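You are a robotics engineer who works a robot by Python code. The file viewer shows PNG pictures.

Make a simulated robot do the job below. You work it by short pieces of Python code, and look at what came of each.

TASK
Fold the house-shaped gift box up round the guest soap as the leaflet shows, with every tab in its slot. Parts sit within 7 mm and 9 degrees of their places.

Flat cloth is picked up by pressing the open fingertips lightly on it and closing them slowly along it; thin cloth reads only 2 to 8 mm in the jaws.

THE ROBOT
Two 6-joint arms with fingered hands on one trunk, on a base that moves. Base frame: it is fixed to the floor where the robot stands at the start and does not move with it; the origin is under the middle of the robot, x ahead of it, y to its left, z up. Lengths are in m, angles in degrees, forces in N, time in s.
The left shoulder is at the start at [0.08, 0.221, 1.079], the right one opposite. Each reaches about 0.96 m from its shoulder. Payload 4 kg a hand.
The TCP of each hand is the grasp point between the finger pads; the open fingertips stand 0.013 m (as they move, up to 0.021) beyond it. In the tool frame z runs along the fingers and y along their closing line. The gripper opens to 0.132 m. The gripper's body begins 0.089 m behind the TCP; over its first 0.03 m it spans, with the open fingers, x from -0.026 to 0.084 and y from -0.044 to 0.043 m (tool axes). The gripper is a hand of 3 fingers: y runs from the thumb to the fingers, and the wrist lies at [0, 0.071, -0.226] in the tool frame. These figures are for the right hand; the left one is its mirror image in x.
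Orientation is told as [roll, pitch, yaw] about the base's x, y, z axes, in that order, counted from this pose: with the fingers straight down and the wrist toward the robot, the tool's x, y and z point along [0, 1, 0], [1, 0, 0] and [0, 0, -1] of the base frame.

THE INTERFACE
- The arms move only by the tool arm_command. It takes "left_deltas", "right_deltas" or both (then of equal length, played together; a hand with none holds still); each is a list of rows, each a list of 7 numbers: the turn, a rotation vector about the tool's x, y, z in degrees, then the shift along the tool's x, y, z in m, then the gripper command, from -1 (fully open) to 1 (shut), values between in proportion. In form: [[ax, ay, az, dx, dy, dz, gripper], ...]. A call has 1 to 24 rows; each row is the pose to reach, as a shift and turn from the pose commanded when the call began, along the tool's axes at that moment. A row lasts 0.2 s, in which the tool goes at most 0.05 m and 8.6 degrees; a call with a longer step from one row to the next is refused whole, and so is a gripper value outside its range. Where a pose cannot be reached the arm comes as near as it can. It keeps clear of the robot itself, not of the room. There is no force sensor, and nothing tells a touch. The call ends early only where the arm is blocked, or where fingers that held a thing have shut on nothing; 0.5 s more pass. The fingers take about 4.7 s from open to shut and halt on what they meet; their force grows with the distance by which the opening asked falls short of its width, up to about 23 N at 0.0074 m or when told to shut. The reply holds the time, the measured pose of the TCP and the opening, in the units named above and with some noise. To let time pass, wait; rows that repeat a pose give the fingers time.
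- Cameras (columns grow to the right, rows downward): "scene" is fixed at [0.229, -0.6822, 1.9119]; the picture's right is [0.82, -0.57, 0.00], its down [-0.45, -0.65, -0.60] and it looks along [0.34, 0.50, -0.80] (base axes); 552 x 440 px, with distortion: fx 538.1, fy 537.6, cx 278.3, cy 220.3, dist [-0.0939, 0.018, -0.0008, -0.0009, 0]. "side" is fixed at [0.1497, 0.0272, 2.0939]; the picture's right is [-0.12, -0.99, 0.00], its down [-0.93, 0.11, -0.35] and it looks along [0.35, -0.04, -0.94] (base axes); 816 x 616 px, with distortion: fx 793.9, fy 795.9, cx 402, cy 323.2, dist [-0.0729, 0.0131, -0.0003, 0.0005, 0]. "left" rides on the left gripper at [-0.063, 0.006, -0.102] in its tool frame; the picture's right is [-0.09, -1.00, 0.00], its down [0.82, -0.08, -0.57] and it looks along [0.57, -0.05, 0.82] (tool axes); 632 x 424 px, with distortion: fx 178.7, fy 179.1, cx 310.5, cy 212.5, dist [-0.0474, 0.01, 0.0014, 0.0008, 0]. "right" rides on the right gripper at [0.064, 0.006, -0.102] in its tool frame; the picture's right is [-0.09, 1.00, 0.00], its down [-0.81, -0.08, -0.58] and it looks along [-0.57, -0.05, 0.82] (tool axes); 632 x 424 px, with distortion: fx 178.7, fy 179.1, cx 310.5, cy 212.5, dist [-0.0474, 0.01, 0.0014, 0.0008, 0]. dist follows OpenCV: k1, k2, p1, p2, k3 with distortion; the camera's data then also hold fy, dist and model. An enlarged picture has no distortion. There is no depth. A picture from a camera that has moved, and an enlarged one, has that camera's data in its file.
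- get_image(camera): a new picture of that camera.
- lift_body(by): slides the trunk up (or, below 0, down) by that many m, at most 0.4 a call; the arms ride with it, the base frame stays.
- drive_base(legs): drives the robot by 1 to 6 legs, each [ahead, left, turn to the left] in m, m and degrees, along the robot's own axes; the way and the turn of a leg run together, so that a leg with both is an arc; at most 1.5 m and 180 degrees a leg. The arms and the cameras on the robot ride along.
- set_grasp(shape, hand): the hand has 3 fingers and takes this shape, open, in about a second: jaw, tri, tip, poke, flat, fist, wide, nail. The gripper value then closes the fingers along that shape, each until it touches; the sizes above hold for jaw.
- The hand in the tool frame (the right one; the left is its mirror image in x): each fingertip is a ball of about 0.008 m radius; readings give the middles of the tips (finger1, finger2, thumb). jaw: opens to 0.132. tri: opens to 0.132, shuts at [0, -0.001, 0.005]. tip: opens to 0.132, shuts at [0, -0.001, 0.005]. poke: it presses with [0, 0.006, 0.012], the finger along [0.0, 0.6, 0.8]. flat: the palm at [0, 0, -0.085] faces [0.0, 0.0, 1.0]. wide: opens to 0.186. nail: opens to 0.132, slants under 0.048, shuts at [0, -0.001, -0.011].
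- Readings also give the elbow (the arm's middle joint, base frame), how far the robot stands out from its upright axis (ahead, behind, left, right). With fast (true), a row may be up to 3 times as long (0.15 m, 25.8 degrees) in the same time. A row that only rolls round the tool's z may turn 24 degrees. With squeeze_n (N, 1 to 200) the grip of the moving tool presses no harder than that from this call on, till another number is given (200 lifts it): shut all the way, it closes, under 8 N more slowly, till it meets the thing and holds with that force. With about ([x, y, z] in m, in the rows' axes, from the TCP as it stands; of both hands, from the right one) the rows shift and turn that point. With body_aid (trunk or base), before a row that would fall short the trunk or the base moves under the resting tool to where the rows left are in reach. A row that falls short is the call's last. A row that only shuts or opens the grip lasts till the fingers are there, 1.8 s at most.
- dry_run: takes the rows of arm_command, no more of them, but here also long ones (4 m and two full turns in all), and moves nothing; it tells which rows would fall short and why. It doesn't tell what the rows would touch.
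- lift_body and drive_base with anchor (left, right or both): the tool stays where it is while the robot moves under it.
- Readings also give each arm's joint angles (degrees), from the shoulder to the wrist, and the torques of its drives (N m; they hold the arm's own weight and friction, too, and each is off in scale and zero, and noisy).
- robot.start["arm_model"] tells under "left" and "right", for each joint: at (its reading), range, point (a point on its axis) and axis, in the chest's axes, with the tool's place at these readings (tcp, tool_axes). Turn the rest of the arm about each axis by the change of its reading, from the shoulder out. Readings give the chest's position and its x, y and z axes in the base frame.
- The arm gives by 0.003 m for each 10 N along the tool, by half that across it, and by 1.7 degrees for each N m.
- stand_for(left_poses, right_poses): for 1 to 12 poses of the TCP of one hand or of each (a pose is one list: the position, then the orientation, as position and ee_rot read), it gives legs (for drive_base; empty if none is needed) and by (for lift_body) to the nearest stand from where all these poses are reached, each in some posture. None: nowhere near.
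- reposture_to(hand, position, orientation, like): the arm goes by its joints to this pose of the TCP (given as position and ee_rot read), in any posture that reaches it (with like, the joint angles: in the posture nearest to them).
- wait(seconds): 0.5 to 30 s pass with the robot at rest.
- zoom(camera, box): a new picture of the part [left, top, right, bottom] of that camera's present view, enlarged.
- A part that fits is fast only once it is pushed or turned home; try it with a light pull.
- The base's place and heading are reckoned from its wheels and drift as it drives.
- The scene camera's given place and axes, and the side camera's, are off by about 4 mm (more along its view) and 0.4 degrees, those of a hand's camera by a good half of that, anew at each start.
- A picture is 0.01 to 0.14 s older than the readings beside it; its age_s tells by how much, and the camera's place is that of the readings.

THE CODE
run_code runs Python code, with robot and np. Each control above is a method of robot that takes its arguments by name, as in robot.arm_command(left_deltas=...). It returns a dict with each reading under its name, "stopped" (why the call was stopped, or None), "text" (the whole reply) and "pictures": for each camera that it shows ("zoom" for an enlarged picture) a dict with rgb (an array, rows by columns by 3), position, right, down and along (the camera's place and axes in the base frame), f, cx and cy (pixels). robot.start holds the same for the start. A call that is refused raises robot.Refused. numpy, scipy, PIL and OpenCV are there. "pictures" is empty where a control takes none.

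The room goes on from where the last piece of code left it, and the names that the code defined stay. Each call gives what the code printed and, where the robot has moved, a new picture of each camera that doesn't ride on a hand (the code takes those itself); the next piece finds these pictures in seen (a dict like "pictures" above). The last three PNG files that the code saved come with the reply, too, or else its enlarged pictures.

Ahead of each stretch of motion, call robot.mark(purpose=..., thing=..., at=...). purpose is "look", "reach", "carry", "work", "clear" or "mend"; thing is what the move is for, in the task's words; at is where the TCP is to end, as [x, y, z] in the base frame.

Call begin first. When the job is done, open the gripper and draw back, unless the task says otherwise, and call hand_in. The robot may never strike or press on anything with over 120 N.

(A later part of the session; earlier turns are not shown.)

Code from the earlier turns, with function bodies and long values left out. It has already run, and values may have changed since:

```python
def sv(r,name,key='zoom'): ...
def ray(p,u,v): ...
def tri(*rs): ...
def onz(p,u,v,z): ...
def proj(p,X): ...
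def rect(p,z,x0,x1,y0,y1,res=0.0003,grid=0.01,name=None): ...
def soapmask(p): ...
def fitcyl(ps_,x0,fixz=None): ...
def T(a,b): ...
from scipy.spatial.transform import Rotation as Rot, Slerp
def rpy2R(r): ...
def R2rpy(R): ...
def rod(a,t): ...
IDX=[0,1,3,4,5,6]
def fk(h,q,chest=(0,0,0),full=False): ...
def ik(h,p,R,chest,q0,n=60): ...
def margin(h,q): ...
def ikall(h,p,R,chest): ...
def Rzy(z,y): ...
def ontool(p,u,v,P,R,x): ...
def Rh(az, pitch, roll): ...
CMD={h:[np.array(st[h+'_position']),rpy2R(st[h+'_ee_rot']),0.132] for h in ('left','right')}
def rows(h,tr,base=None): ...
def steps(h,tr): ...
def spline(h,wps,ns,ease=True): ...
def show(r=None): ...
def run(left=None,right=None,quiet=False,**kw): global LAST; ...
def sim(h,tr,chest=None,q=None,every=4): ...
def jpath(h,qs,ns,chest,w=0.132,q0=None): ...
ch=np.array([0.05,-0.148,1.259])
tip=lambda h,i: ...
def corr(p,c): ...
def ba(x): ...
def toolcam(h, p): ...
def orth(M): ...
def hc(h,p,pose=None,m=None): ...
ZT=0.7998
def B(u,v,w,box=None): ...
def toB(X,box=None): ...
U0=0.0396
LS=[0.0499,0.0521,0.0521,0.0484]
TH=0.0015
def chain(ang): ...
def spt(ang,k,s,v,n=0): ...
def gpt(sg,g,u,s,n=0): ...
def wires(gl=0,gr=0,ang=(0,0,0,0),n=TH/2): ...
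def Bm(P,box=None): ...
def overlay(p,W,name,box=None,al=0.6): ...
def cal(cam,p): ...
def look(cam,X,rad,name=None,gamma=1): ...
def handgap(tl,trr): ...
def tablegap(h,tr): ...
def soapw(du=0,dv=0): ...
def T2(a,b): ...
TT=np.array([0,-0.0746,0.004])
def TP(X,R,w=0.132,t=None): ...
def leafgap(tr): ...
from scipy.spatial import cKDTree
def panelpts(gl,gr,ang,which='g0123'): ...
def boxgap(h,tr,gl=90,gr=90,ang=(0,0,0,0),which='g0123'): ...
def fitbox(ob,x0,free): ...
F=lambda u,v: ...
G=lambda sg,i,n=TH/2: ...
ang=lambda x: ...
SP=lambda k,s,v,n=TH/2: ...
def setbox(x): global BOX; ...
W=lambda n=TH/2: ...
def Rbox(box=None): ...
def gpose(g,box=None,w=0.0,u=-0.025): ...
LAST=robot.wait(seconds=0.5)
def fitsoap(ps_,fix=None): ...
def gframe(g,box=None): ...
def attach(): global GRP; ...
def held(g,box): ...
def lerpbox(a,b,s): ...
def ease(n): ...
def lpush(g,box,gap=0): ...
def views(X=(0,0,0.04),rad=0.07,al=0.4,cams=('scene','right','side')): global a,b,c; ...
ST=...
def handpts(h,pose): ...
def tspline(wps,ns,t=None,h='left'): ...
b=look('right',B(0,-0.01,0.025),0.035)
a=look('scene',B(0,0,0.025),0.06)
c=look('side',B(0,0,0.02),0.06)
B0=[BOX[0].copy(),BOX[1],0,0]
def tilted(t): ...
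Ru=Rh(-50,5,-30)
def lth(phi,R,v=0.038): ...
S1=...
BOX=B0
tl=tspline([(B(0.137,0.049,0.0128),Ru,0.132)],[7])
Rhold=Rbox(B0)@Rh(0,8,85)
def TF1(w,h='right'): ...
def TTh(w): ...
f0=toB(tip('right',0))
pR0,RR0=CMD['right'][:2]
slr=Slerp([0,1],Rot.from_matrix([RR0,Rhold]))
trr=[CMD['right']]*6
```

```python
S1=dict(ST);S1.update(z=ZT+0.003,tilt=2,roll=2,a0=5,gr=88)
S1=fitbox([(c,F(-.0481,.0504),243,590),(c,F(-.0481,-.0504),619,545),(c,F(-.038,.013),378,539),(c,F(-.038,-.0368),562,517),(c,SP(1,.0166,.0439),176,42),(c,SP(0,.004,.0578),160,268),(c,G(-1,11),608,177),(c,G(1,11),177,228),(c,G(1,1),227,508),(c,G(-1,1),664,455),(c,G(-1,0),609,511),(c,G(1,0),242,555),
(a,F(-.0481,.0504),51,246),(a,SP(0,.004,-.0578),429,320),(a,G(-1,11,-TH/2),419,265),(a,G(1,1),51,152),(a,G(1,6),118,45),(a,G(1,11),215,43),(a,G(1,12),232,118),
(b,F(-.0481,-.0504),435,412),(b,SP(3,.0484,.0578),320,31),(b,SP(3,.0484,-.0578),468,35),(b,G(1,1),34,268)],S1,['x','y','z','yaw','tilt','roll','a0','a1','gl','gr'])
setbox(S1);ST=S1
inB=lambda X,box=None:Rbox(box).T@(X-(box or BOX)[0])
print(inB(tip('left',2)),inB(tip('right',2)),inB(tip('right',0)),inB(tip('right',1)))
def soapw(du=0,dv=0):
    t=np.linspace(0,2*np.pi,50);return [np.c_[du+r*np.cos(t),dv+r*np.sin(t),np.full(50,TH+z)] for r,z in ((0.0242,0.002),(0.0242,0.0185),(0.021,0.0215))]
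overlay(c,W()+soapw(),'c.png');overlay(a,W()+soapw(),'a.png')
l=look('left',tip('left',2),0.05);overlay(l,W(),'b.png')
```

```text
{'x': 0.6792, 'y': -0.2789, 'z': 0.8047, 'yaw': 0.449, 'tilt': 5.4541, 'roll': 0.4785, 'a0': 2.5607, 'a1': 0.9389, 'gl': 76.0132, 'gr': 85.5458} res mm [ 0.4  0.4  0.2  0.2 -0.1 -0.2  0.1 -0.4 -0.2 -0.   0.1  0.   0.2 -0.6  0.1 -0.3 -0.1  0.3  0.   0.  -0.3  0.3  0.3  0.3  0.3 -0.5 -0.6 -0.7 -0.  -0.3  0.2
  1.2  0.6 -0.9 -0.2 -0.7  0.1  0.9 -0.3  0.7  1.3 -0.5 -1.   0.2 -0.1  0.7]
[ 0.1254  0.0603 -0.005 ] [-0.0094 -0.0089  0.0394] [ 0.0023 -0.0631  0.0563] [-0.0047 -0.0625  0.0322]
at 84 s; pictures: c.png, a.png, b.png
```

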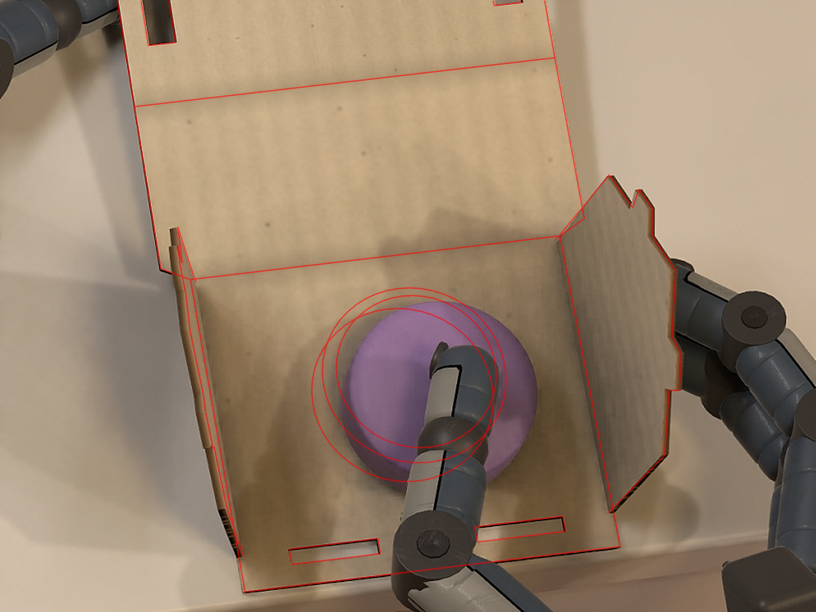

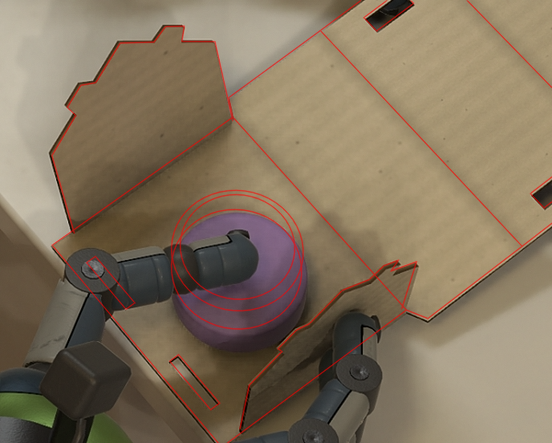

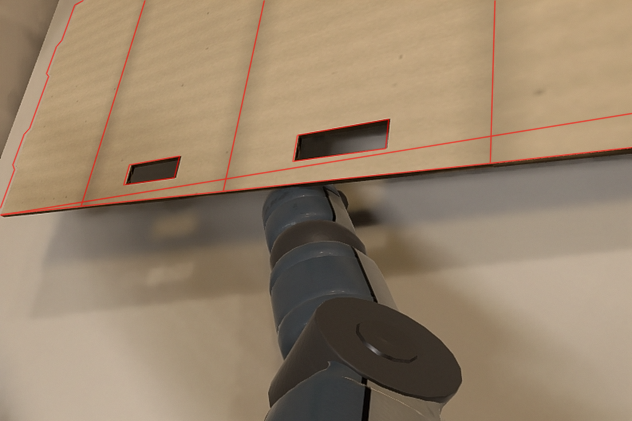

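```python
ST.update(x=0.6794,y=-0.2787,z=ZT,tilt=0,roll=0,a0=17,a1=1,gr=91);setbox(ST);B0=[BOX[0].copy(),BOX[1],0,0]
trr=tspline([(B(-0.009,-0.006,0.037),Rhold,0.036),(B(-0.007,-0.0045,0.0296),Rhold,0.036)],[3,4],t=TTh(0.036),h='right')
Ru2=Rh(-54,5,-31)
tl=[CMD['left']]*7+tspline([(B(0.124,0.052,0.0135),Ru,0.132),(B(0.121,0.040,0.017),Ru2,0.132)],[3,3])
print(leafgap(tl),tablegap('right',trr));sim('left',tl,every=0)
robot.mark(purpose='work',thing='back wall of the gift box',at=tl[-1][0].tolist())
run(left=tl,right=trr)
ST['a0']=22;views((0.03,0,0.03),0.09)
```

```text
[28 28 28 28 28 28 28 28 29 31 29 28 28] [27 25 22 19 17 15 14]
left margin 40.0 err 2e-05 max dq 2.5
left p [ 0.833  -0.216   0.8799] err mm [ 0.9  0.5 -0.9] rot err [-0.1 -0.3 -0. ] w 0.1317 
   q [-8.4, 38.9, 0.0, 52.3, 50.1, -75.0, -36.3] tq [0.57, 21.36, -0.22, 7.82, 1.11, 0.02, -0.03] 
   tips [[-0.0115, 0.0742, 0.005], [0.0121, 0.0741, 0.0056], [0.0003, -0.0749, 0.0036]]
right p [ 0.6731 -0.3106  0.8324] err mm [ 1.1 -0.4  0.1] rot err [ 0.2  0.2 -0.1] w 0.0355 
   q [6.5, -7.8, 0.0, 102.4, 75.4, -55.5, 13.7] tq [0.0, 5.19, -0.53, 5.86, 0.18, -0.23, 0.16] 
   tips [[0.0123, 0.0261, 0.0052], [-0.0124, 0.0261, 0.0043], [-0.0005, -0.0269, 0.0039]]
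t 87.0 chest [0.0517, -0.1478, 1.2592] stopped None
at 87 s; pictures: scene, side, a.png, b.png, c.png
```

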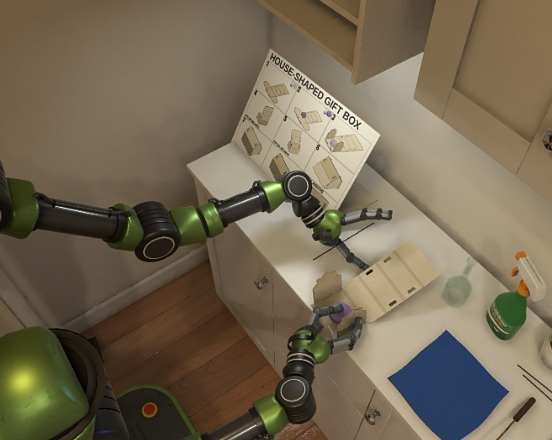

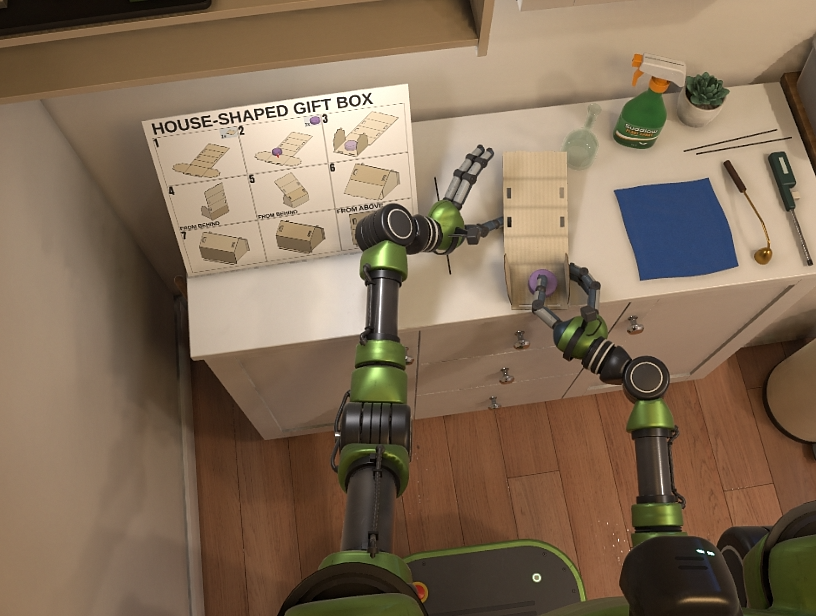

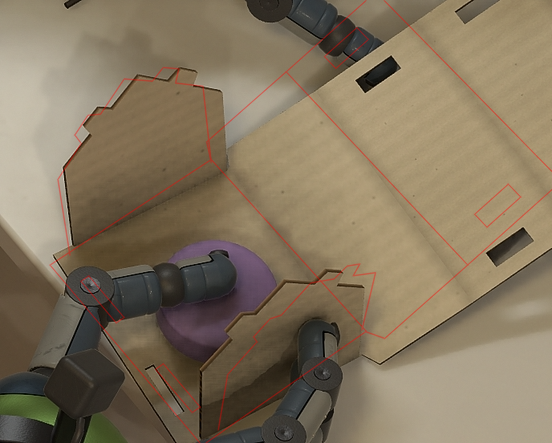

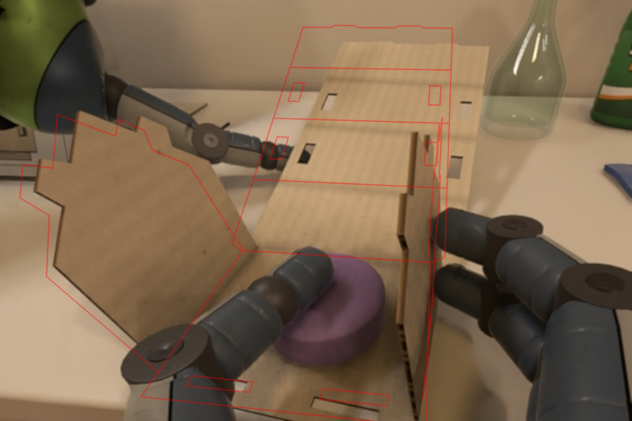

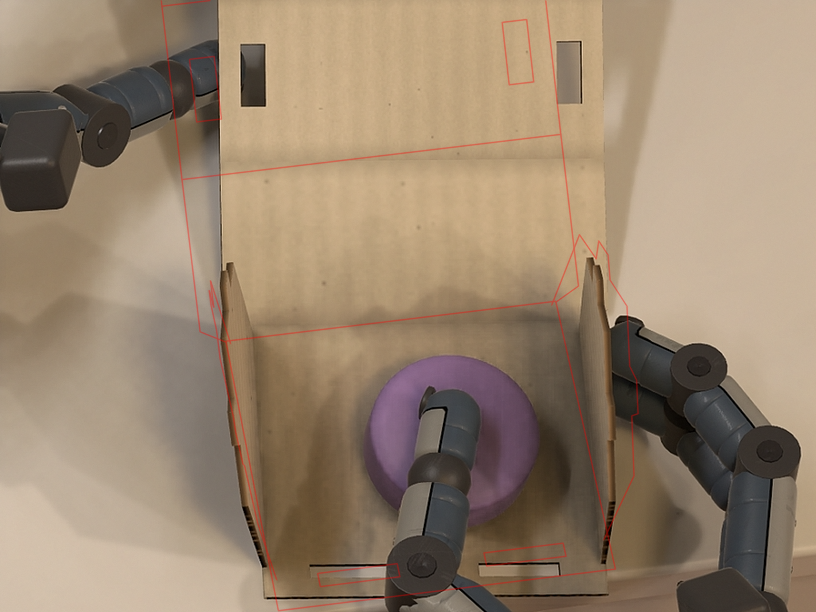

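```python
ST=fitbox([(c,F(-.0481,.0504),264,596),(c,F(-.0481,-.0504),608,593),(c,F(-.038,.0368),310,565),(c,F(-.038,-.0368),559,562),(c,SP(1,.0166,.0439),266,106),(c,SP(1,.0354,.0514),240,43),(c,SP(1,.0354,-.0514),581,41),(c,SP(1,.0166,-.0439),557,103),(c,G(-1,11),588,259),(c,G(1,11),233,263),(c,G(1,1),247,503),(c,G(-1,1),608,501),(c,G(-1,0),602,562),(c,G(1,0),267,566),
(a,F(-.0481,.0504),54,255),(a,SP(0,.004,-.0578),382,363),(a,G(-1,11,-TH/2),364,287),(a,G(1,1),65,168),(a,G(1,6),135,77),(a,G(1,11),221,91),(a,G(1,12),227,168),(a,SP(1,.0354,.0514),392,56),(a,SP(1,.0354,-.0514),534,239),
(b,SP(3,.0484,.0578),342,42),(b,SP(3,.0484,-.0578),490,47),(b,G(1,1),56,267)],ST,['x','y','z','yaw','tilt','roll','a0','a1','a2','gl','gr'])
setbox(ST)
print(inB(tip('left',2)),inB(tip('right',2)),inB(tip('right',0)),inB(tip('right',1)))
overlay(c,W()+soapw(),'c.png');overlay(b,W()+soapw(),'a.png')
l=look('left',tip('left',2),0.09);overlay(l,W()[3:],'b.png')
```

```text
{'x': 0.6778, 'y': -0.2813, 'z': 0.7998, 'yaw': -6.2592, 'tilt': 0.7768, 'roll': 0.1734, 'a0': 15.2503, 'a1': 4.1954, 'a2': 0.4022, 'gl': 75.2701, 'gr': 98.1081} res mm [ 0.6  0.4  0.   0.1 -0.  -0.   0.1 -0.  -0.3  0.  -0.2  0.3 -0.3 -0.2 -0.3 -0.1 -0.3 -0.6 -0.5 -0.2 -0.   1.4  0.4  0.4 -0.6  0.3  0.4  0.2  0.1 -0.1 -0.6
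 -0.5  0.2 -0.3 -0.3  0.7  1.  -0.6  0.3  0.   0.8  0.5 -0.3 -0.5  0.1  0.3  1.3 -0.1 -0.3 -0.2 -0.2 -0.5]
[0.1168 0.0571 0.0148] [-0.0049 -0.0024  0.0292] [ 0.0107 -0.0518  0.0461] [ 0.0066 -0.055   0.0219]
at 87 s; pictures: c.png, a.png, b.png
```

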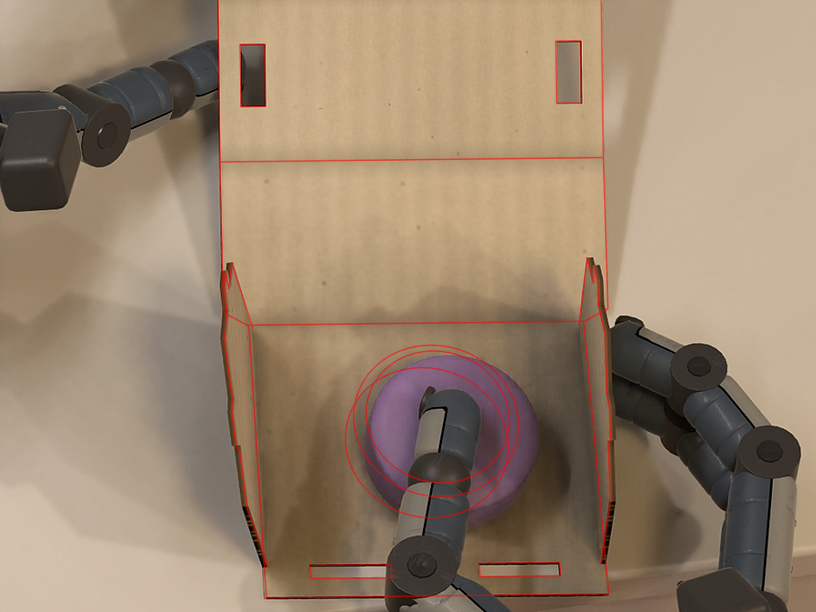

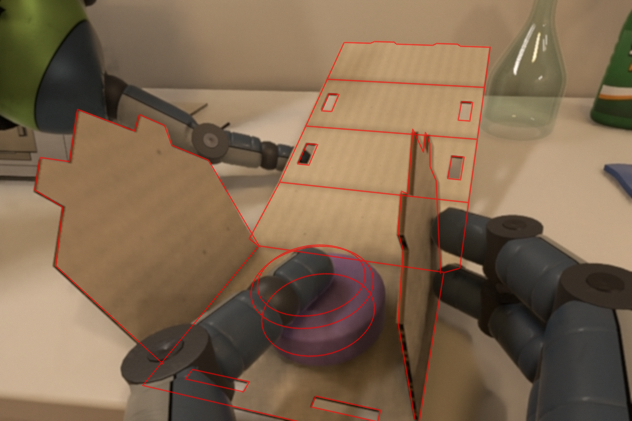

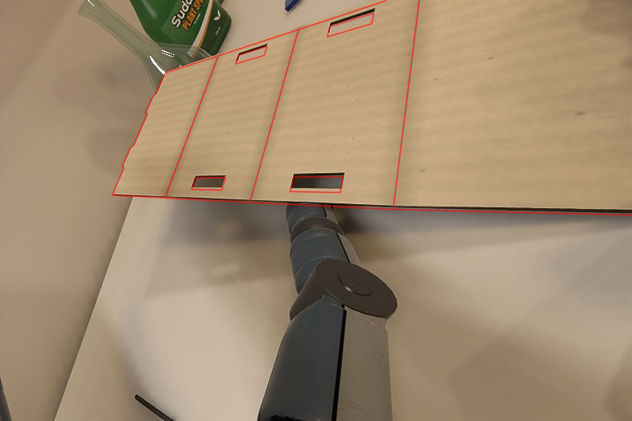

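```python
def two(Xt,Xf,w,psi,box):
    # thumb tip at Xt, finger1 tip toward Xf (box coords); psi turns the hand about that line
    t=TTh(w);f=TF1(w,'left');e=(f-t)/np.linalg.norm(f-t);d=np.array(Xf)-Xt;d/=np.linalg.norm(d)
    def fr(e,z): z=z-e*(z@e);z/=np.linalg.norm(z);return np.c_[e,z,np.cross(e,z)]
    R=Rbox(box)@rod(d,psi)@fr(d,np.array([0,-1.,0]))@fr(e,np.array([0,0,1.])).T
    return [Bm(Xf,box)-R@f,R,w]
def azel(R):
    z=R[:,2];az=np.degrees(np.arctan2(z[1],z[0]));p=-np.degrees(np.arcsin(z[2]));R_=Rh(az,p,0);return np.round([az,p,np.degrees(np.arctan2(-R[:,1]@R_[:,0],R[:,1]@R_[:,1]))])
sb=BOX
w2=0.040;D2=np.linalg.norm(TF1(w2,'left')-TTh(w2));print(D2)
for yaw in (-6,4,14):
    bx=[np.array([0.678,-0.281,ZT]),yaw,0,0];BOX=bx
    for psi in (0,15,30):
        for an,s_,Xt in [([76,18,0,0],0.024,[0.036,0.070,0.032]),([88,22,0,0],0.025,[0.026,0.058,0.03]),([90,50,0,0],0.03,[0.02,0.058,0.028])]:
            Xf=spt(an,1,s_,0.032,-0.009);t=two(np.array(Xt),Xf,w2,psi,bx);q,e=ik('left',t[0],t[1],ch,LAST['left_joint angles'])
            print(yaw,psi,an[:2],azel(t[1]),'thumb',np.round(inB(t[0]+t[1]@TTh(w2)),3),'strip',boxgap('left',[t],92,92,an,'123'),'wall',boxgap('left',[t],92,92,an,'0'),'leaf',leafgap([t]),'tab',tablegap('left',[t]),np.round(q[IDX]),round(e,4))
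BOX=sb
```

```text
0.05825804665451804
-6 0 [76, 18] [-116.   32.  -47.] thumb [0.037 0.068 0.034] strip [1] wall [6] leaf [-17] tab [25] [ -14.   59.   27.   18. -115.  -67.] 0.0642
-6 0 [88, 22] [-105.   25.  -32.] thumb [0.025 0.059 0.028] strip [1] wall [6] leaf [18] tab [19] [ -12.   57.   27.   27. -105.  -70.] 0.0203
-6 0 [90, 50] [-97.  27. -15.] thumb [0.02  0.059 0.025] strip [1] wall [11] leaf [62] tab [15] [ -13.   46.   49.   25. -102.  -72.] 0.0
-6 15 [76, 18] [-100.   40.  -37.] thumb [0.037 0.068 0.034] strip [1] wall [6] leaf [40] tab [25] [ -15.   60.   27.   17. -108.  -57.] 0.0122
-6 15 [88, 22] [-89.  29. -24.] thumb [0.025 0.059 0.028] strip [1] wall [6] leaf [72] tab [20] [ -13.   45.   51.   27. -105.  -55.] 0.0
-6 15 [90, 50] [-81.  27.  -7.] thumb [0.02  0.059 0.025] strip [1] wall [11] leaf [93] tab [15] [-14.  33.  71.  24. -99. -58.] 0.0
-6 30 [76, 18] [-81.  45. -24.] thumb [0.037 0.068 0.034] strip [1] wall [6] leaf [91] tab [25] [ -17.   48.   53.   14. -110.  -43.] 0.0
-6 30 [88, 22] [-71.  31. -15.] thumb [0.025 0.059 0.028] strip [1] wall [6] leaf [106] tab [20] [ -15.   34.   72.   22. -103.  -41.] 0.0
-6 30 [90, 50] [-64.  25.   0.] thumb [0.02  0.059 0.025] strip [1] wall [11] leaf [116] tab [12] [-16.  24.  85.  19. -91. -45.] 0.0
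4 0 [76, 18] [-106.   32.  -47.] thumb [0.037 0.068 0.034] strip [1] wall [6] leaf [7] tab [25] [ -12.   58.   27.   23. -115.  -58.] 0.0366
4 0 [88, 22] [-95.  25. -32.] thumb [0.025 0.059 0.028] strip [1] wall [6] leaf [51] tab [19] [ -11.   49.   40.   31. -106.  -59.] 0.0
4 0 [90, 50] [-87.  27. -15.] thumb [0.02  0.059 0.025] strip [1] wall [11] leaf [86] tab [15] [ -13.   37.   64.   26. -104.  -59.] 0.0
4 15 [76, 18] [-90.  40. -37.] thumb [0.037 0.068 0.034] strip [1] wall [6] leaf [67] tab [25] [ -14.   52.   41.   22. -112.  -45.] 0.0
4 15 [88, 22] [-79.  29. -24.] thumb [0.025 0.059 0.028] strip [1] wall [6] leaf [96] tab [20] [ -13.   37.   66.   28. -106.  -43.] 0.0
4 15 [90, 50] [-71.  27.  -7.] thumb [0.02  0.059 0.025] strip [1] wall [11] leaf [116] tab [15] [-15.  27.  81.  22. -98. -46.] 0.0
4 30 [76, 18] [-71.  45. -24.] thumb [0.037 0.068 0.034] strip [1] wall [6] leaf [110] tab [25] [ -17.   41.   65.   16. -113.  -31.] 0.0
4 30 [88, 22] [-61.  31. -15.] thumb [0.025 0.059 0.028] strip [1] wall [6] leaf [128] tab [20] [ -16.   28.   81.   21. -102.  -29.] 0.0
4 30 [90, 50] [-54.  25.   0.] thumb [0.02  0.059 0.025] strip [1] wall [11] leaf [128] tab [12] [-19.  20.  92.  14. -90. -33.] 0.0
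14 0 [76, 18] [-96.  32. -47.] thumb [0.037 0.068 0.034] strip [1] wall [6] leaf [39] tab [25] [ -11.   58.   25.   29. -110.  -50.] 0.0
14 0 [88, 22] [-85.  25. -32.] thumb [0.025 0.059 0.028] strip [1] wall [6] leaf [86] tab [19] [ -11.   39.   59.   34. -108.  -46.] 0.0
14 0 [90, 50] [-77.  27. -15.] thumb [0.02  0.059 0.025] strip [1] wall [11] leaf [112] tab [15] [ -13.   30.   76.   27. -103.  -48.] 0.0
14 15 [76, 18] [-80.  40. -37.] thumb [0.037 0.068 0.034] strip [1] wall [6] leaf [98] tab [25] [ -13.   43.   59.   26. -115.  -32.] 0.0013
14 15 [88, 22] [-69.  29. -24.] thumb [0.025 0.059 0.028] strip [1] wall [6] leaf [121] tab [20] [ -14.   30.   77.   29. -105.  -31.] 0.0
14 15 [90, 50] [-61.  27.  -7.] thumb [0.02  0.059 0.025] strip [1] wall [11] leaf [132] tab [15] [-17.  22.  89.  20. -97. -35.] 0.0
14 30 [76, 18] [-61.  45. -24.] thumb [0.037 0.068 0.034] strip [1] wall [6] leaf [126] tab [25] [ -17.   35.   75.   18. -114.  -20.] 0.0
14 30 [88, 22] [-51.  31. -15.] thumb [0.025 0.059 0.028] strip [1] wall [6] leaf [142] tab [20] [ -18.   24.   89.   19. -101.  -18.] 0.0
14 30 [90, 50] [-44.  25.   0.] thumb [0.02  0.059 0.025] strip [1] wall [11] leaf [143] tab [12] [-22.  16.  97.   9. -90. -21.] 0.0
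at 87 s; pictures: none, as the robot has not moved
```

```python
ST.update(tilt=0,roll=0,z=ZT,a0=16.5);setbox(ST);B0=[BOX[0].copy(),BOX[1],0,0]
def gapf(h,t,an,which='0123',sel=slice(None)):
    a_,r=handpts(h,t);return (cKDTree(Bm(panelpts(ST['gl'],ST['gr'],an,which))).query(a_[sel])[0]-r[sel]).min()
def wallpush(c0,c1,d,v,R):
    an=[c0,c1,0,0];k,s_=(0,d) if d<LS[0] else (1,d-LS[0]);n=0.0095
    sh=Rbox().T@R@np.array([0,0.34,-0.94]);A=chain(an)[1][k];nn=np.array([-np.sin(A),0,np.cos(A)]);ta=(sh@nn)/sh[1]
    if ta>0: n=0.0095*np.hypot(1,ta)+ta*max(0.0578-v,0)
    return TP(Bm(spt(an,k,s_,v,-n)),R)
C0=np.array([17,19.5,23,27,32,37,42,48,54,60,66,72,77,81,83]);f_=np.clip((C0-16.5)/(48-16.5),0,1);g_=(C0-16.5)/66.5
tl=[CMD['left']]*2+[wallpush(c0,4.5+4*f,0.079-0.033*f,0.057-0.011*f,Rh(-54-8*g,5,-31-14*min(1,1.8*g))) for c0,f,g in zip(C0,f_,g_)]
print([int(1e3*gapf('left',t,[c0,8,0,0],sel=slice(0,26))) for t,c0 in zip(tl[2:],C0)],boxgap('left',tl,76,98,which='g'),leafgap(tl),handgap(tl,[CMD['right']]));sim('left',tl,every=0)
print([np.round(inB(p+R@TT),3) for p,R,w in tl[1::3]])
pr=[CMD['right'][0]+[0,0,-0.0019],CMD['right'][1],0.036]
assert leafgap(tl).min()>12
robot.mark(purpose='work',thing='back wall of the gift box',at=tl[-1][0].tolist())
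run(left=tl,right=[pr])
ST.update(a0=83,a1=8,a2=0);views((0.03,0,0.07),0.11)
```

```text
[73, 67, 59, 51, 43, 33, 28, 33, 45, 55, 63, 71, 76, 80, 82] [53 53 55 52 49 45 41 37 34 27 25 22 18 14 11  8  7] [28 28 25 27 29 31 34 35 37 38 39 42 46 49 53 55 56] [118 118 119 116 112 108 102  97  92  84  81  78  75  72  69  66  65]
left margin 26.0 err 1e-05 max dq 1.4
[array([0.117, 0.057, 0.017]), array([0.112, 0.055, 0.019]), array([0.096, 0.05 , 0.024]), array([0.081, 0.046, 0.028]), array([0.069, 0.046, 0.04 ]), array([0.06 , 0.046, 0.045])]
left p [ 0.7905 -0.2166  0.897 ] err mm [ 1.2  1.3 -0.3] rot err [ 0.1 -0.2  0. ] w 0.1311 
   q [-6.8, 37.8, 0.0, 55.6, 58.4, -89.1, -30.4] tq [0.98, 20.7, -0.11, 7.58, 1.01, -0.17, -0.01] 
   tips [[-0.0115, 0.0742, 0.005], [0.0121, 0.0741, 0.0056], [0.0003, -0.0749, 0.0036]]
right p [ 0.671  -0.3105  0.8329] err mm [-1.  -0.3  2.5] rot err [0.3 0.1 0. ] w 0.0359 
   q [6.6, -7.7, 0.0, 102.1, 75.8, -55.5, 13.3] tq [-0.41, 4.01, -0.66, 3.95, -0.3, -0.2, 0.44] 
   tips [[0.0123, 0.0261, 0.0052], [-0.0124, 0.0261, 0.0043], [-0.0005, -0.0269, 0.0039]]
t 90.8 chest [0.0509, -0.1472, 1.2596] stopped None
at 91 s; pictures: scene, side, a.png, b.png, c.png
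```

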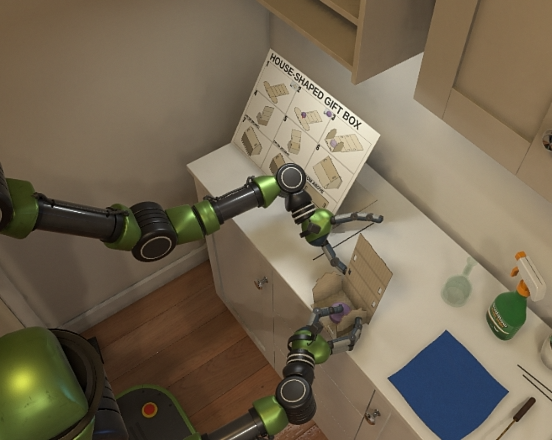

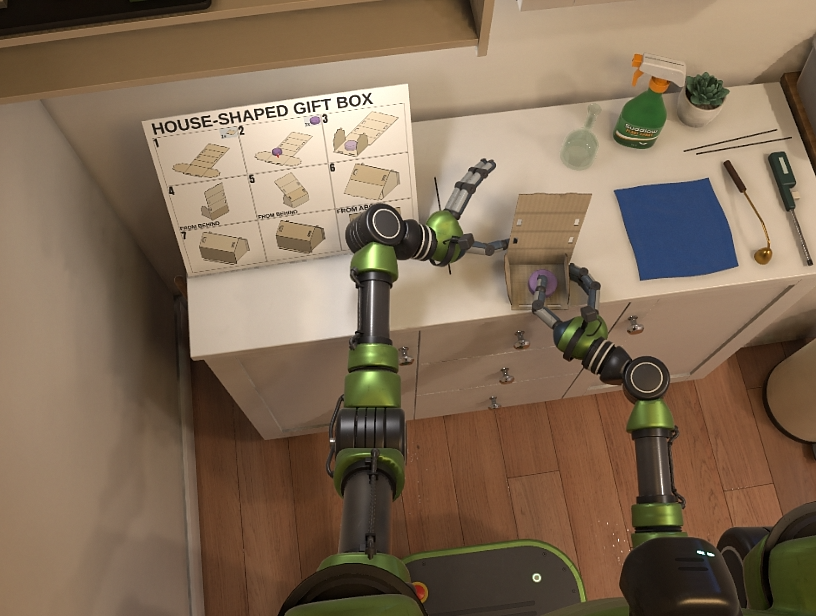

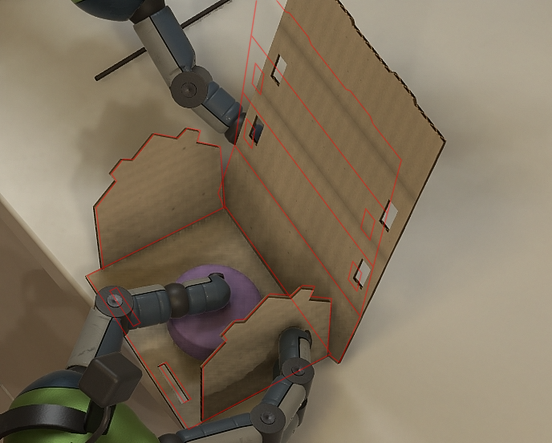

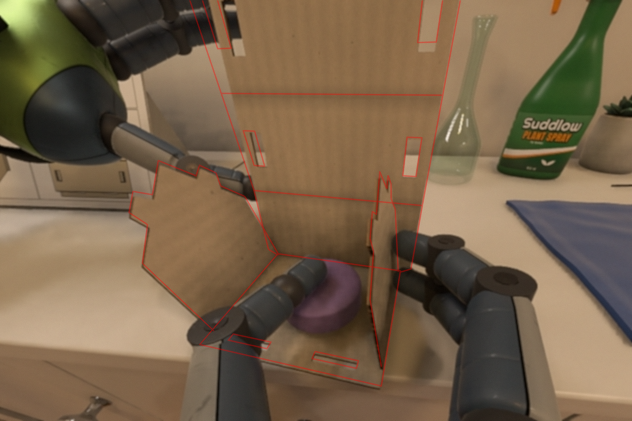

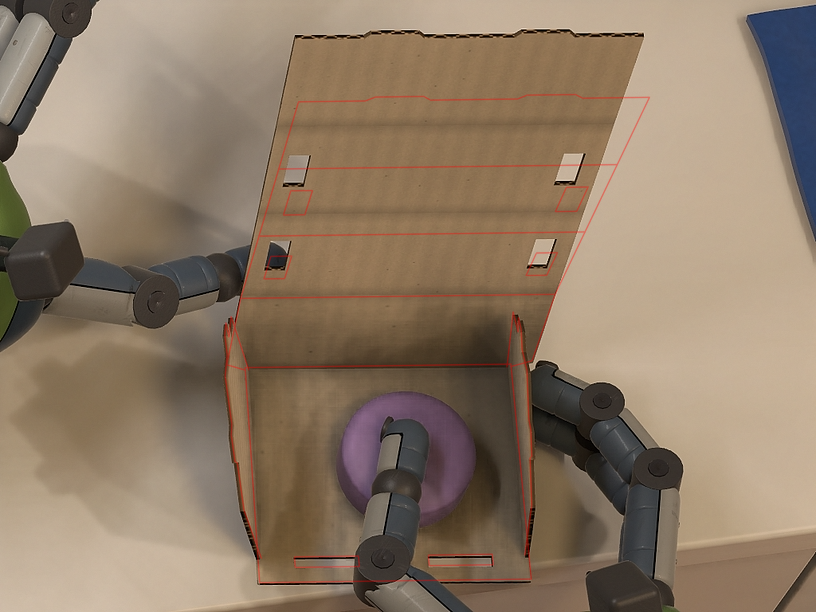

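```python
tl=[wallpush(c0,0,0.048,v,Rh(-62-k*0.5,5+2*k,-45+3*k)) for k,(c0,v) in enumerate([(80,.046),(75,.047),(68,.048),(61,.05),(55,.052),(52,.053)])]
print(leafgap(tl));sim('left',tl,every=0)
run(left=tl)
ST.update(a0=68,a1=0,a2=0);views((0.04,0,0.07),0.11)
```

```text
[55 55 52 51 50 52]
left margin 25.7 err 0.0 max dq 3.3
left p [ 0.8037 -0.2317  0.8916] err mm [ 0.5  1.3 -1. ] rot err [-0.5  0.1  0.2] w 0.1313 
   q [-9.7, 42.5, 0.0, 54.0, 42.7, -89.8, -34.9] tq [0.32, 21.44, -0.14, 7.89, 0.72, 0.06, -0.08] 
   tips [[-0.0121, 0.0756, 0.0053], [0.0121, 0.0741, 0.0056], [0.0003, -0.0749, 0.0036]]
right p [ 0.6714 -0.3108  0.8329] err mm [-0.6 -0.6  2.5] rot err [ 0.2  0.1 -0.2] w 0.0368 
   q [6.5, -7.7, 0.0, 102.1, 75.8, -55.4, 13.4] tq [-0.76, 3.25, -0.92, 4.1, -0.26, -0.49, 0.45] 
   tips [[0.0123, 0.0261, 0.0052], [-0.0124, 0.0261, 0.0043], [-0.0005, -0.0269, 0.0039]]
t 92.3 chest [0.051, -0.1474, 1.2596] stopped None
at 92 s; pictures: scene, side, a.png, b.png, c.png
```

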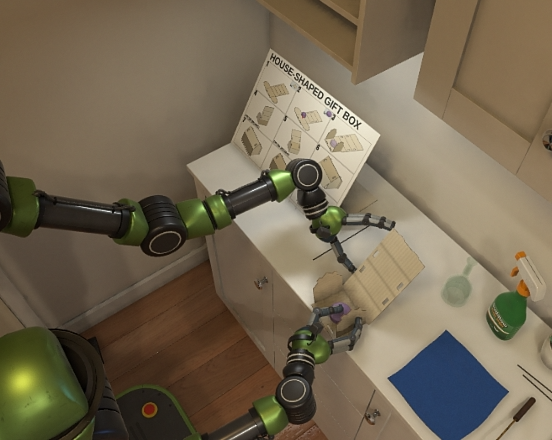

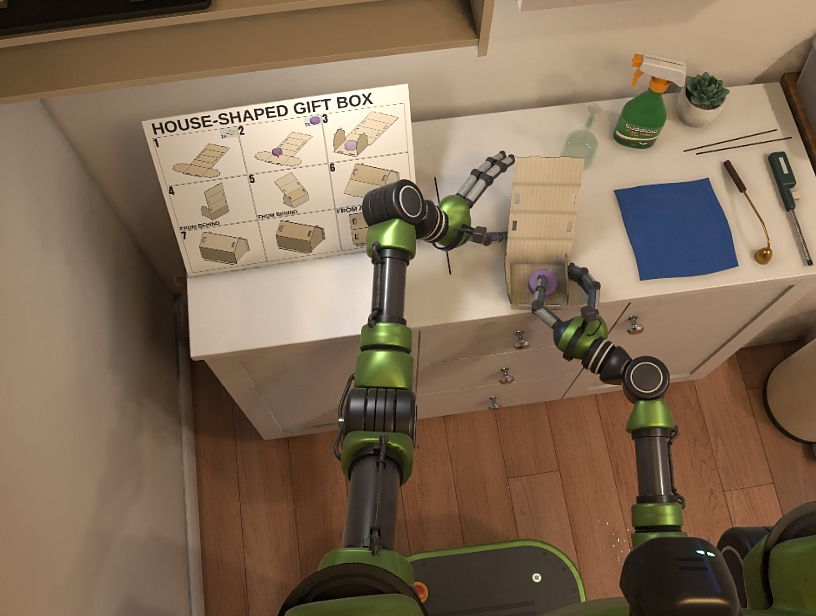

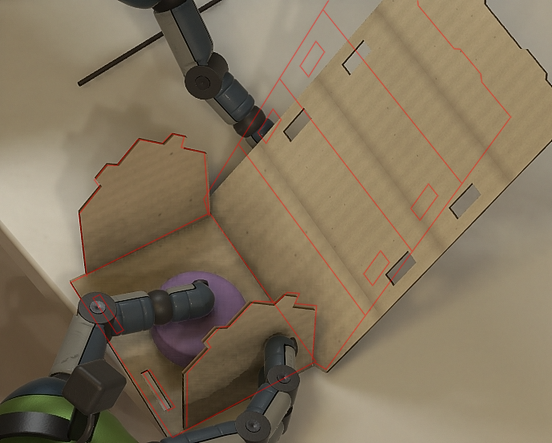

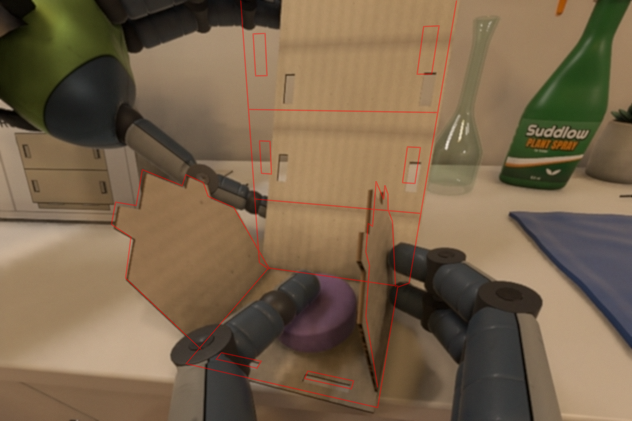

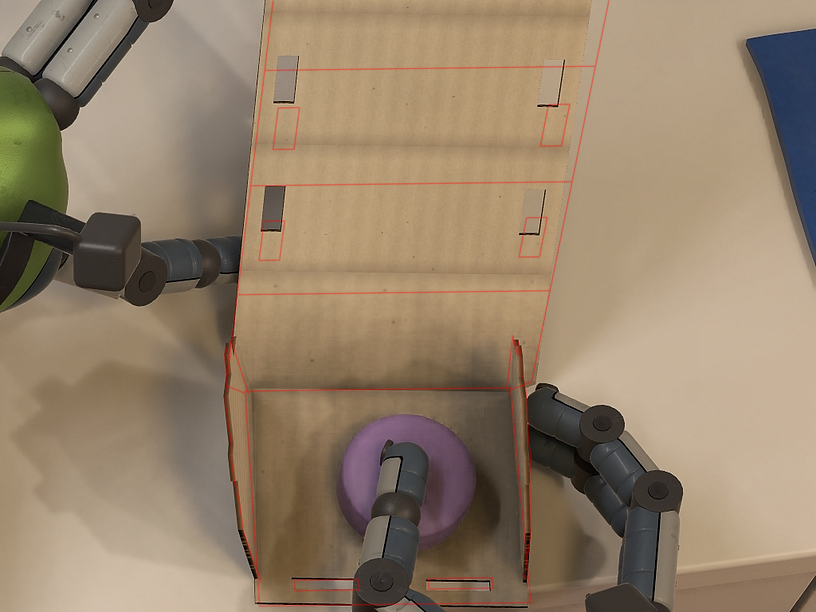

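```python
ST=fitbox([(c,F(-.0481,.0504),255,605),(c,F(-.0481,-.0504),531,605),(c,F(-.038,.0368),292,578),(c,F(-.038,-.0368),490,579),(c,SP(1,.0166,.0439),281,229),(c,SP(1,.0354,.0514),265,186),(c,SP(1,.0354,-.0514),545,189),(c,SP(2,.0354,.0514),277,56),(c,SP(2,.0354,-.0514),564,60),(c,G(-1,11),513,338),(c,G(1,11),235,338),(c,G(1,1),244,529),(c,G(-1,1),525,532),
(a,F(-.0481,.0504),69,284),(a,SP(0,.004,-.0578),326,372),(a,G(-1,11,-TH/2),316,307),(a,G(1,1),80,211),(a,G(1,11),206,152),(a,SP(1,.0354,.0514),304,108),(a,SP(1,.0354,-.0514),415,263),(a,SP(2,.0354,-.0514),480,196)],dict(ST,a0=52),['x','y','yaw','a0','a1','gl','gr']);setbox(ST)
P_,A_=chain(ang(ST))
for i in range(3):
    x=inB(tip('left',i));d=x[[0,2]]-P_[0];print(i,x,'along',d@[np.cos(A_[1]),np.sin(A_[1])],'normal',(x[[0,2]]-P_[1])@[-np.sin(A_[1]),np.cos(A_[1])])
l=look('left',tip('left',2),0.05,'a.png');l=look('left',tip('left',0),0.05,'b.png');look('scene',tip('left',0),0.05,'c.png')['f']
```

```text
{'x': 0.6774, 'y': -0.282, 'yaw': -7.6807, 'a0': 52.0279, 'a1': 4.2716, 'gl': 74.972, 'gr': 100.2351} res mm [ 0.9 -0.6 -0.6  0.4  0.4  0.2  0.4  0.5 -0.2  1.  -0.2  0.1 -0.  -0.   0.   0.5 -0.   0.  -0.3  0.3 -0.3 -0.4 -0.8  0.4  0.1  0.1  0.9 -1.7  0.1  0.2 -0.4
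  0.7  0.   0.6  0.6  0.7  0.1  0.   0.9 -0.5  0.1 -0.9]
0 [0.154  0.0605 0.1605] along 0.19639159476837906 normal -0.002781669373128398
1 [0.1691 0.0742 0.1475] along 0.19397857084494013 normal -0.022629536191216333
2 [0.0797 0.0562 0.0291] along 0.045849094823683816 normal -0.01395702005166266
at 92 s; pictures: a.png, b.png, c.png
```

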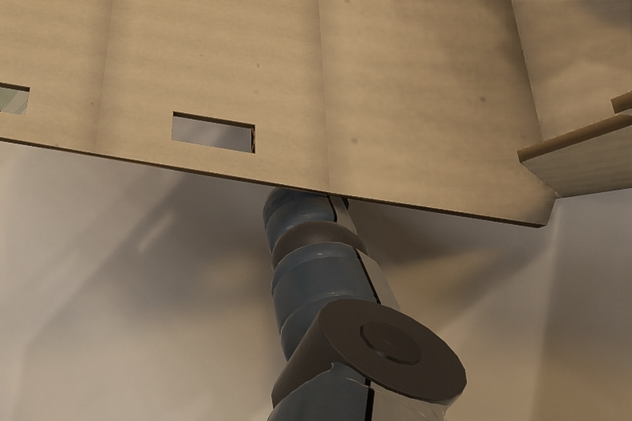

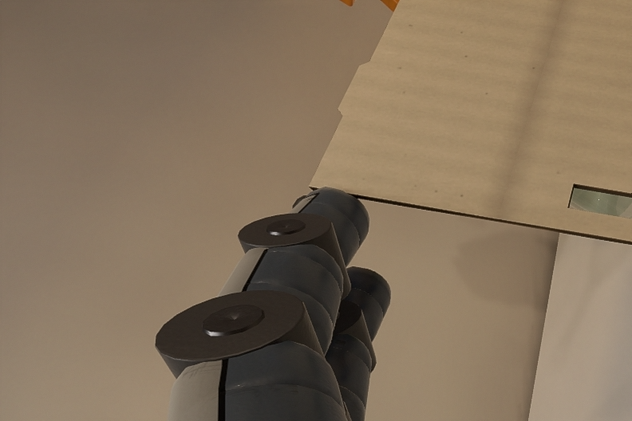

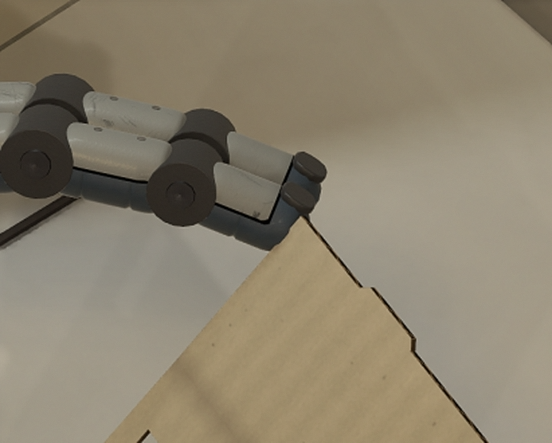

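```python
w2=0.040
def fpose(X,R,w): return TP(Bm(X),R,w,TF1(w,'left'))
def ftraj(wps,ns):
    sav=CMD['left'];CMD['left']=[sav[0]+sav[1]@TF1(sav[2],'left'),sav[1],sav[2]]
    tr=spline('left',[(Bm(X),R,w) for X,R,w in wps],ns);CMD['left']=sav
    return [[p-R@TF1(w,'left'),R,w] for p,R,w in tr]
pol=lambda d,a_,v:np.array([U0+d*np.cos(np.radians(a_)),v,d*np.sin(np.radians(a_))])
R2=Rh(-66,32,-17)
tl=ftraj([(pol(0.175,41,0.055),Rh(-60,20,-30),0.108),(pol(0.125,38,0.044),R2,w2)],[5,13])
print(leafgap(tl),tablegap('left',tl),boxgap('left',tl,75,100,[46,0,0,0]));sim('left',tl,every=0)
print([np.round(inB(p+R@TTh(w)),3) for p,R,w in tl[1::4]])
assert leafgap(tl).min()>12 and tablegap('left',tl).min()>4
robot.mark(purpose='reach',thing='roof of the gift box',at=tl[-1][0].tolist())
run(left=tl,squeeze_n=9)
ST.update(a0=46,a1=0);views((0.05,0,0.06),0.11)
```

```text
[49 45 40 37 36 34 31 29 27 25 25 25 26 28 31 35 39 41] [18 13  7  2 -1 -1 -2 -2 -2 -1  0  2  4  7 10 14 18 20] [ 0  6 -6 -3  2  3  4  4  5  6  5  4  3  1 -2 -6 -8 -8]
left margin 26.3 err 1e-05 max dq 3.2
[array([0.089, 0.055, 0.021]), array([0.108, 0.057, 0.007]), array([0.121, 0.066, 0.008]), array([0.125, 0.07 , 0.015]), array([0.117, 0.068, 0.028])]
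Traceback (most recent call last):
  File "code63", line 13, in <module>
    assert leafgap(tl).min()>12 and tablegap('left',tl).min()>4
           ^^^^^^^^^^^^^^^^^^^^^^^^^^^^^^^^^^^^^^^^^^^^^^^^^^^^
AssertionError
at 92 s; pictures: none, as the robot has not moved
```

```python
w2=0.044
R2=Rh(-74,33,-20)
tl=ftraj([(pol(0.188,58,0.050),Rh(-66,19,-28),0.120),(pol(0.15,66,0.043),Rh(-70,25,-23),0.088),(pol(0.100,69,0.038),R2,w2)],[3,7,10])
print(leafgap(tl),tablegap('left',tl),boxgap('left',tl,75,100,which='g'));sim('left',tl,every=0)
print([np.round(inB(p+R@TTh(w)),3) for p,R,w in tl[1::3]]);print(np.round(np.diff([t[2] for t in tl])*1e3,1))
assert leafgap(tl).min()>12 and tablegap('left',tl).min()>4
robot.mark(purpose='work',thing='back wall of the gift box',at=tl[-1][0].tolist())
run(left=tl,squeeze_n=9)
ST.update(a0=72,a1=10);views((0.04,0,0.07),0.11)
```

```text
[54 58 63 68 71 74 77 79 81 82 83 84 85 86 86 86 86 85 84 83] [22 25 29 33 36 37 37 37 37 37 37 38 38 38 37 37 36 35 34 34] [26 24 21 19 17 14 12  9  8  8  7  6  5  4  4  4  4  5  6  6]
left margin 11.6 err 2e-05 max dq 1.7
[array([0.076, 0.056, 0.034]), array([0.067, 0.061, 0.044]), array([0.057, 0.065, 0.046]), array([0.053, 0.068, 0.046]), array([0.05 , 0.068, 0.046]), array([0.05 , 0.067, 0.045]), array([0.053, 0.066, 0.042])]
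[-3.5 -4.3 -4.6 -5.  -5.  -5.  -5.  -5.  -5.  -4.8 -4.8 -4.8 -4.8 -4.8 -4.8 -4.8 -4.8 -3.8 -1.9]
left p [ 0.7536 -0.2331  0.8684] err mm [ 1.5 -0.  -0.2] rot err [-0.1  0.1  0.2] w 0.0366 
   q [-14.0, 42.1, 0.0, 61.2, 23.3, -104.1, -40.7] tq [1.13, 20.71, -0.2, 7.66, 0.58, 0.05, 0.09] 
   tips [[-0.0123, 0.0244, 0.0049], [0.0123, 0.0245, 0.0036], [-0.0001, -0.0222, 0.002]]
right p [ 0.6713 -0.3106  0.8329] err mm [-0.7 -0.4  2.5] rot err [ 0.2  0.1 -0.1] w 0.0358 
   q [6.5, -7.7, 0.0, 102.1, 75.8, -55.4, 13.4] tq [0.15, 3.16, -0.56, 4.31, -0.32, -0.24, 0.4] 
   tips [[0.0123, 0.0261, 0.0052], [-0.0124, 0.0261, 0.0043], [-0.0005, -0.0269, 0.0039]]
t 96.8 chest [0.0509, -0.1475, 1.2596] stopped None
at 97 s; pictures: scene, side, a.png, b.png, c.png
```

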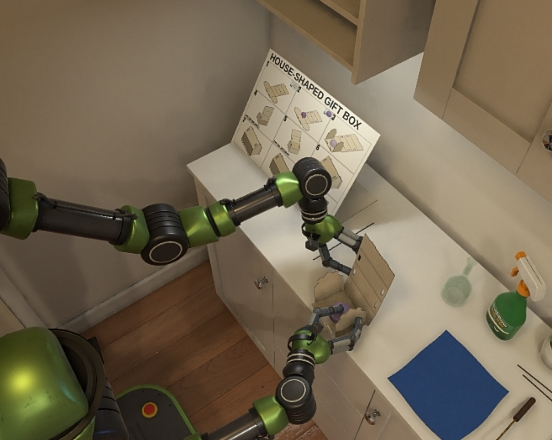

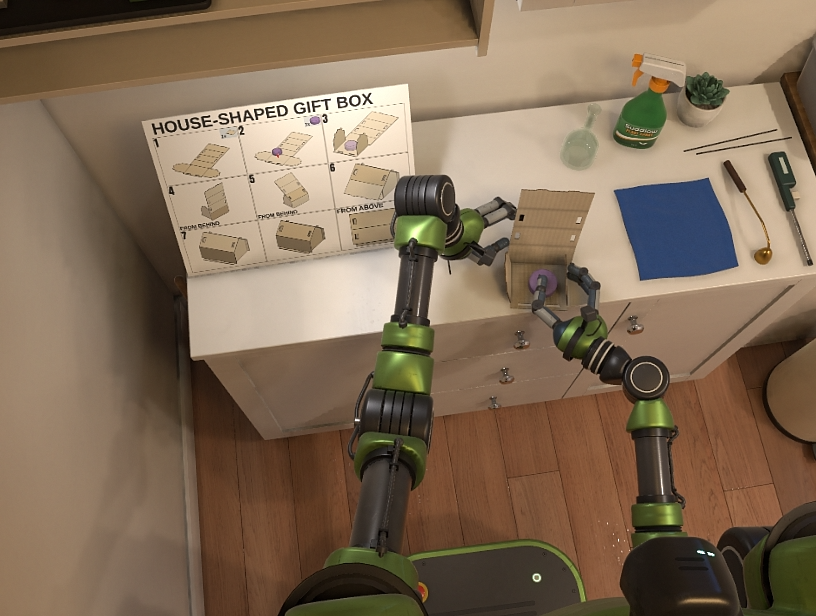

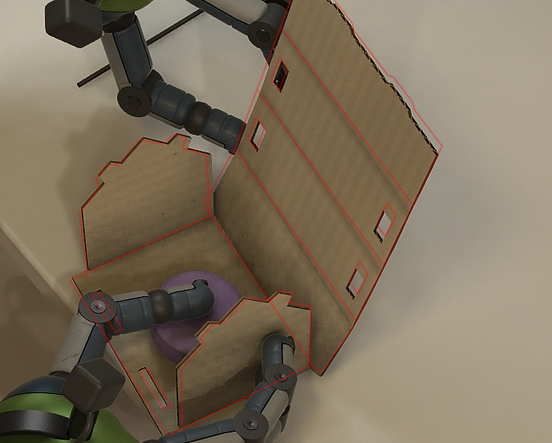

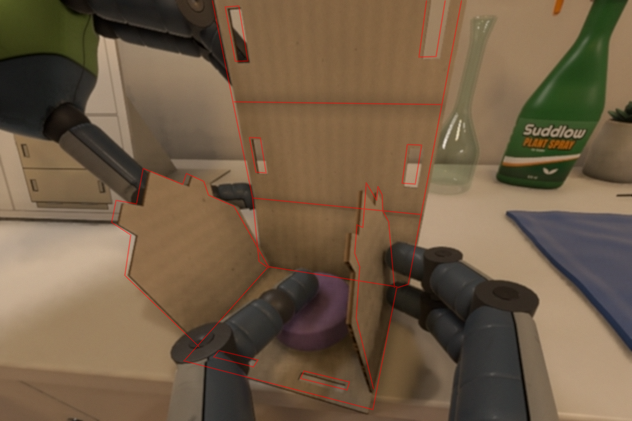

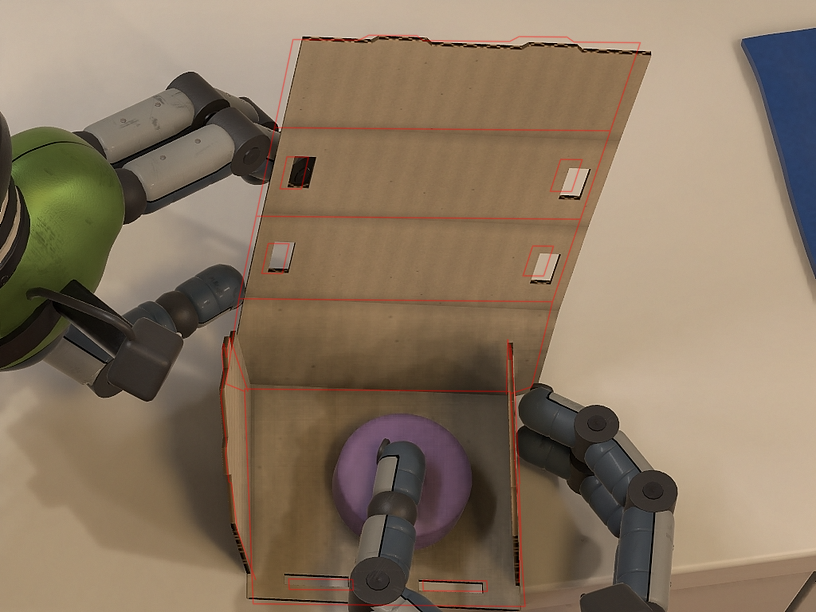

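```python
ST=fitbox([(c,F(-.0481,.0504),246,597),(c,F(-.0481,-.0504),521,609),(c,F(-.038,.0368),284,575),(c,F(-.038,-.0368),482,582),(c,SP(1,.0166,.0439),288,270),(c,SP(1,.0354,.0514),273,241),(c,SP(1,.0354,-.0514),560,254),(c,SP(2,.0354,.0514),294,156),(c,SP(2,.0354,-.0514),591,169),(c,G(-1,11),508,342),(c,G(1,11),235,333),(c,G(1,1),237,523),(c,G(-1,1),515,540),(c,SP(3,.0484,.0578),303,40),(c,SP(3,.0484,-.0578),651,55),
(a,F(-.0481,.0504),72,277),(a,SP(0,.004,-.0578),321,377),(a,G(-1,11,-TH/2),310,308),(a,G(1,1),83,207),(a,G(1,11),210,153),(a,SP(3,.0484,-.0578),437,155)],ST,['x','y','yaw','a0','a1','a2','gl','gr']);setbox(ST)
def tips():
    for h in ('left','right'): print(h,[np.round(inB(tip(h,i))*1e3,1) for i in range(3)])
tips()
l=look('left',tip('left',2),0.06);overlay(l,W()[3:],'a.png',al=0.4);l=look('left',tip('left',0),0.05,'b.png')
```

```text
{'x': 0.6775, 'y': -0.2822, 'yaw': -9.8643, 'a0': 71.8499, 'a1': 12.3887, 'a2': -1.7192, 'gl': 75.2155, 'gr': 101.8886} res mm [ 0.8  0.4 -0.2  0.5  0.3 -0.2  0.4  0.5  0.1  0.   0.6 -0.   0.1 -0.2  0.1  0.2 -0.3  0.1  0.   0.2 -0.2 -0.8 -1.1  0.2 -0.7 -1.5 -0.4 -0.  -0.4 -0.1 -0.
 -0.4 -0.6 -0.4  0.2  0.7 -0.2  0.8  0.7  0.9 -0.2 -0.3]
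left [array([70.4, 42.8, 88.9]), array([88.8, 57.9, 82.7]), array([54. , 66.5, 50.3])]
right [array([ 13.4, -50.3,  44.2]), array([  9.9, -53.6,  20. ]), array([-5. , -1.9, 27.2])]
at 97 s; pictures: a.png, b.png
```

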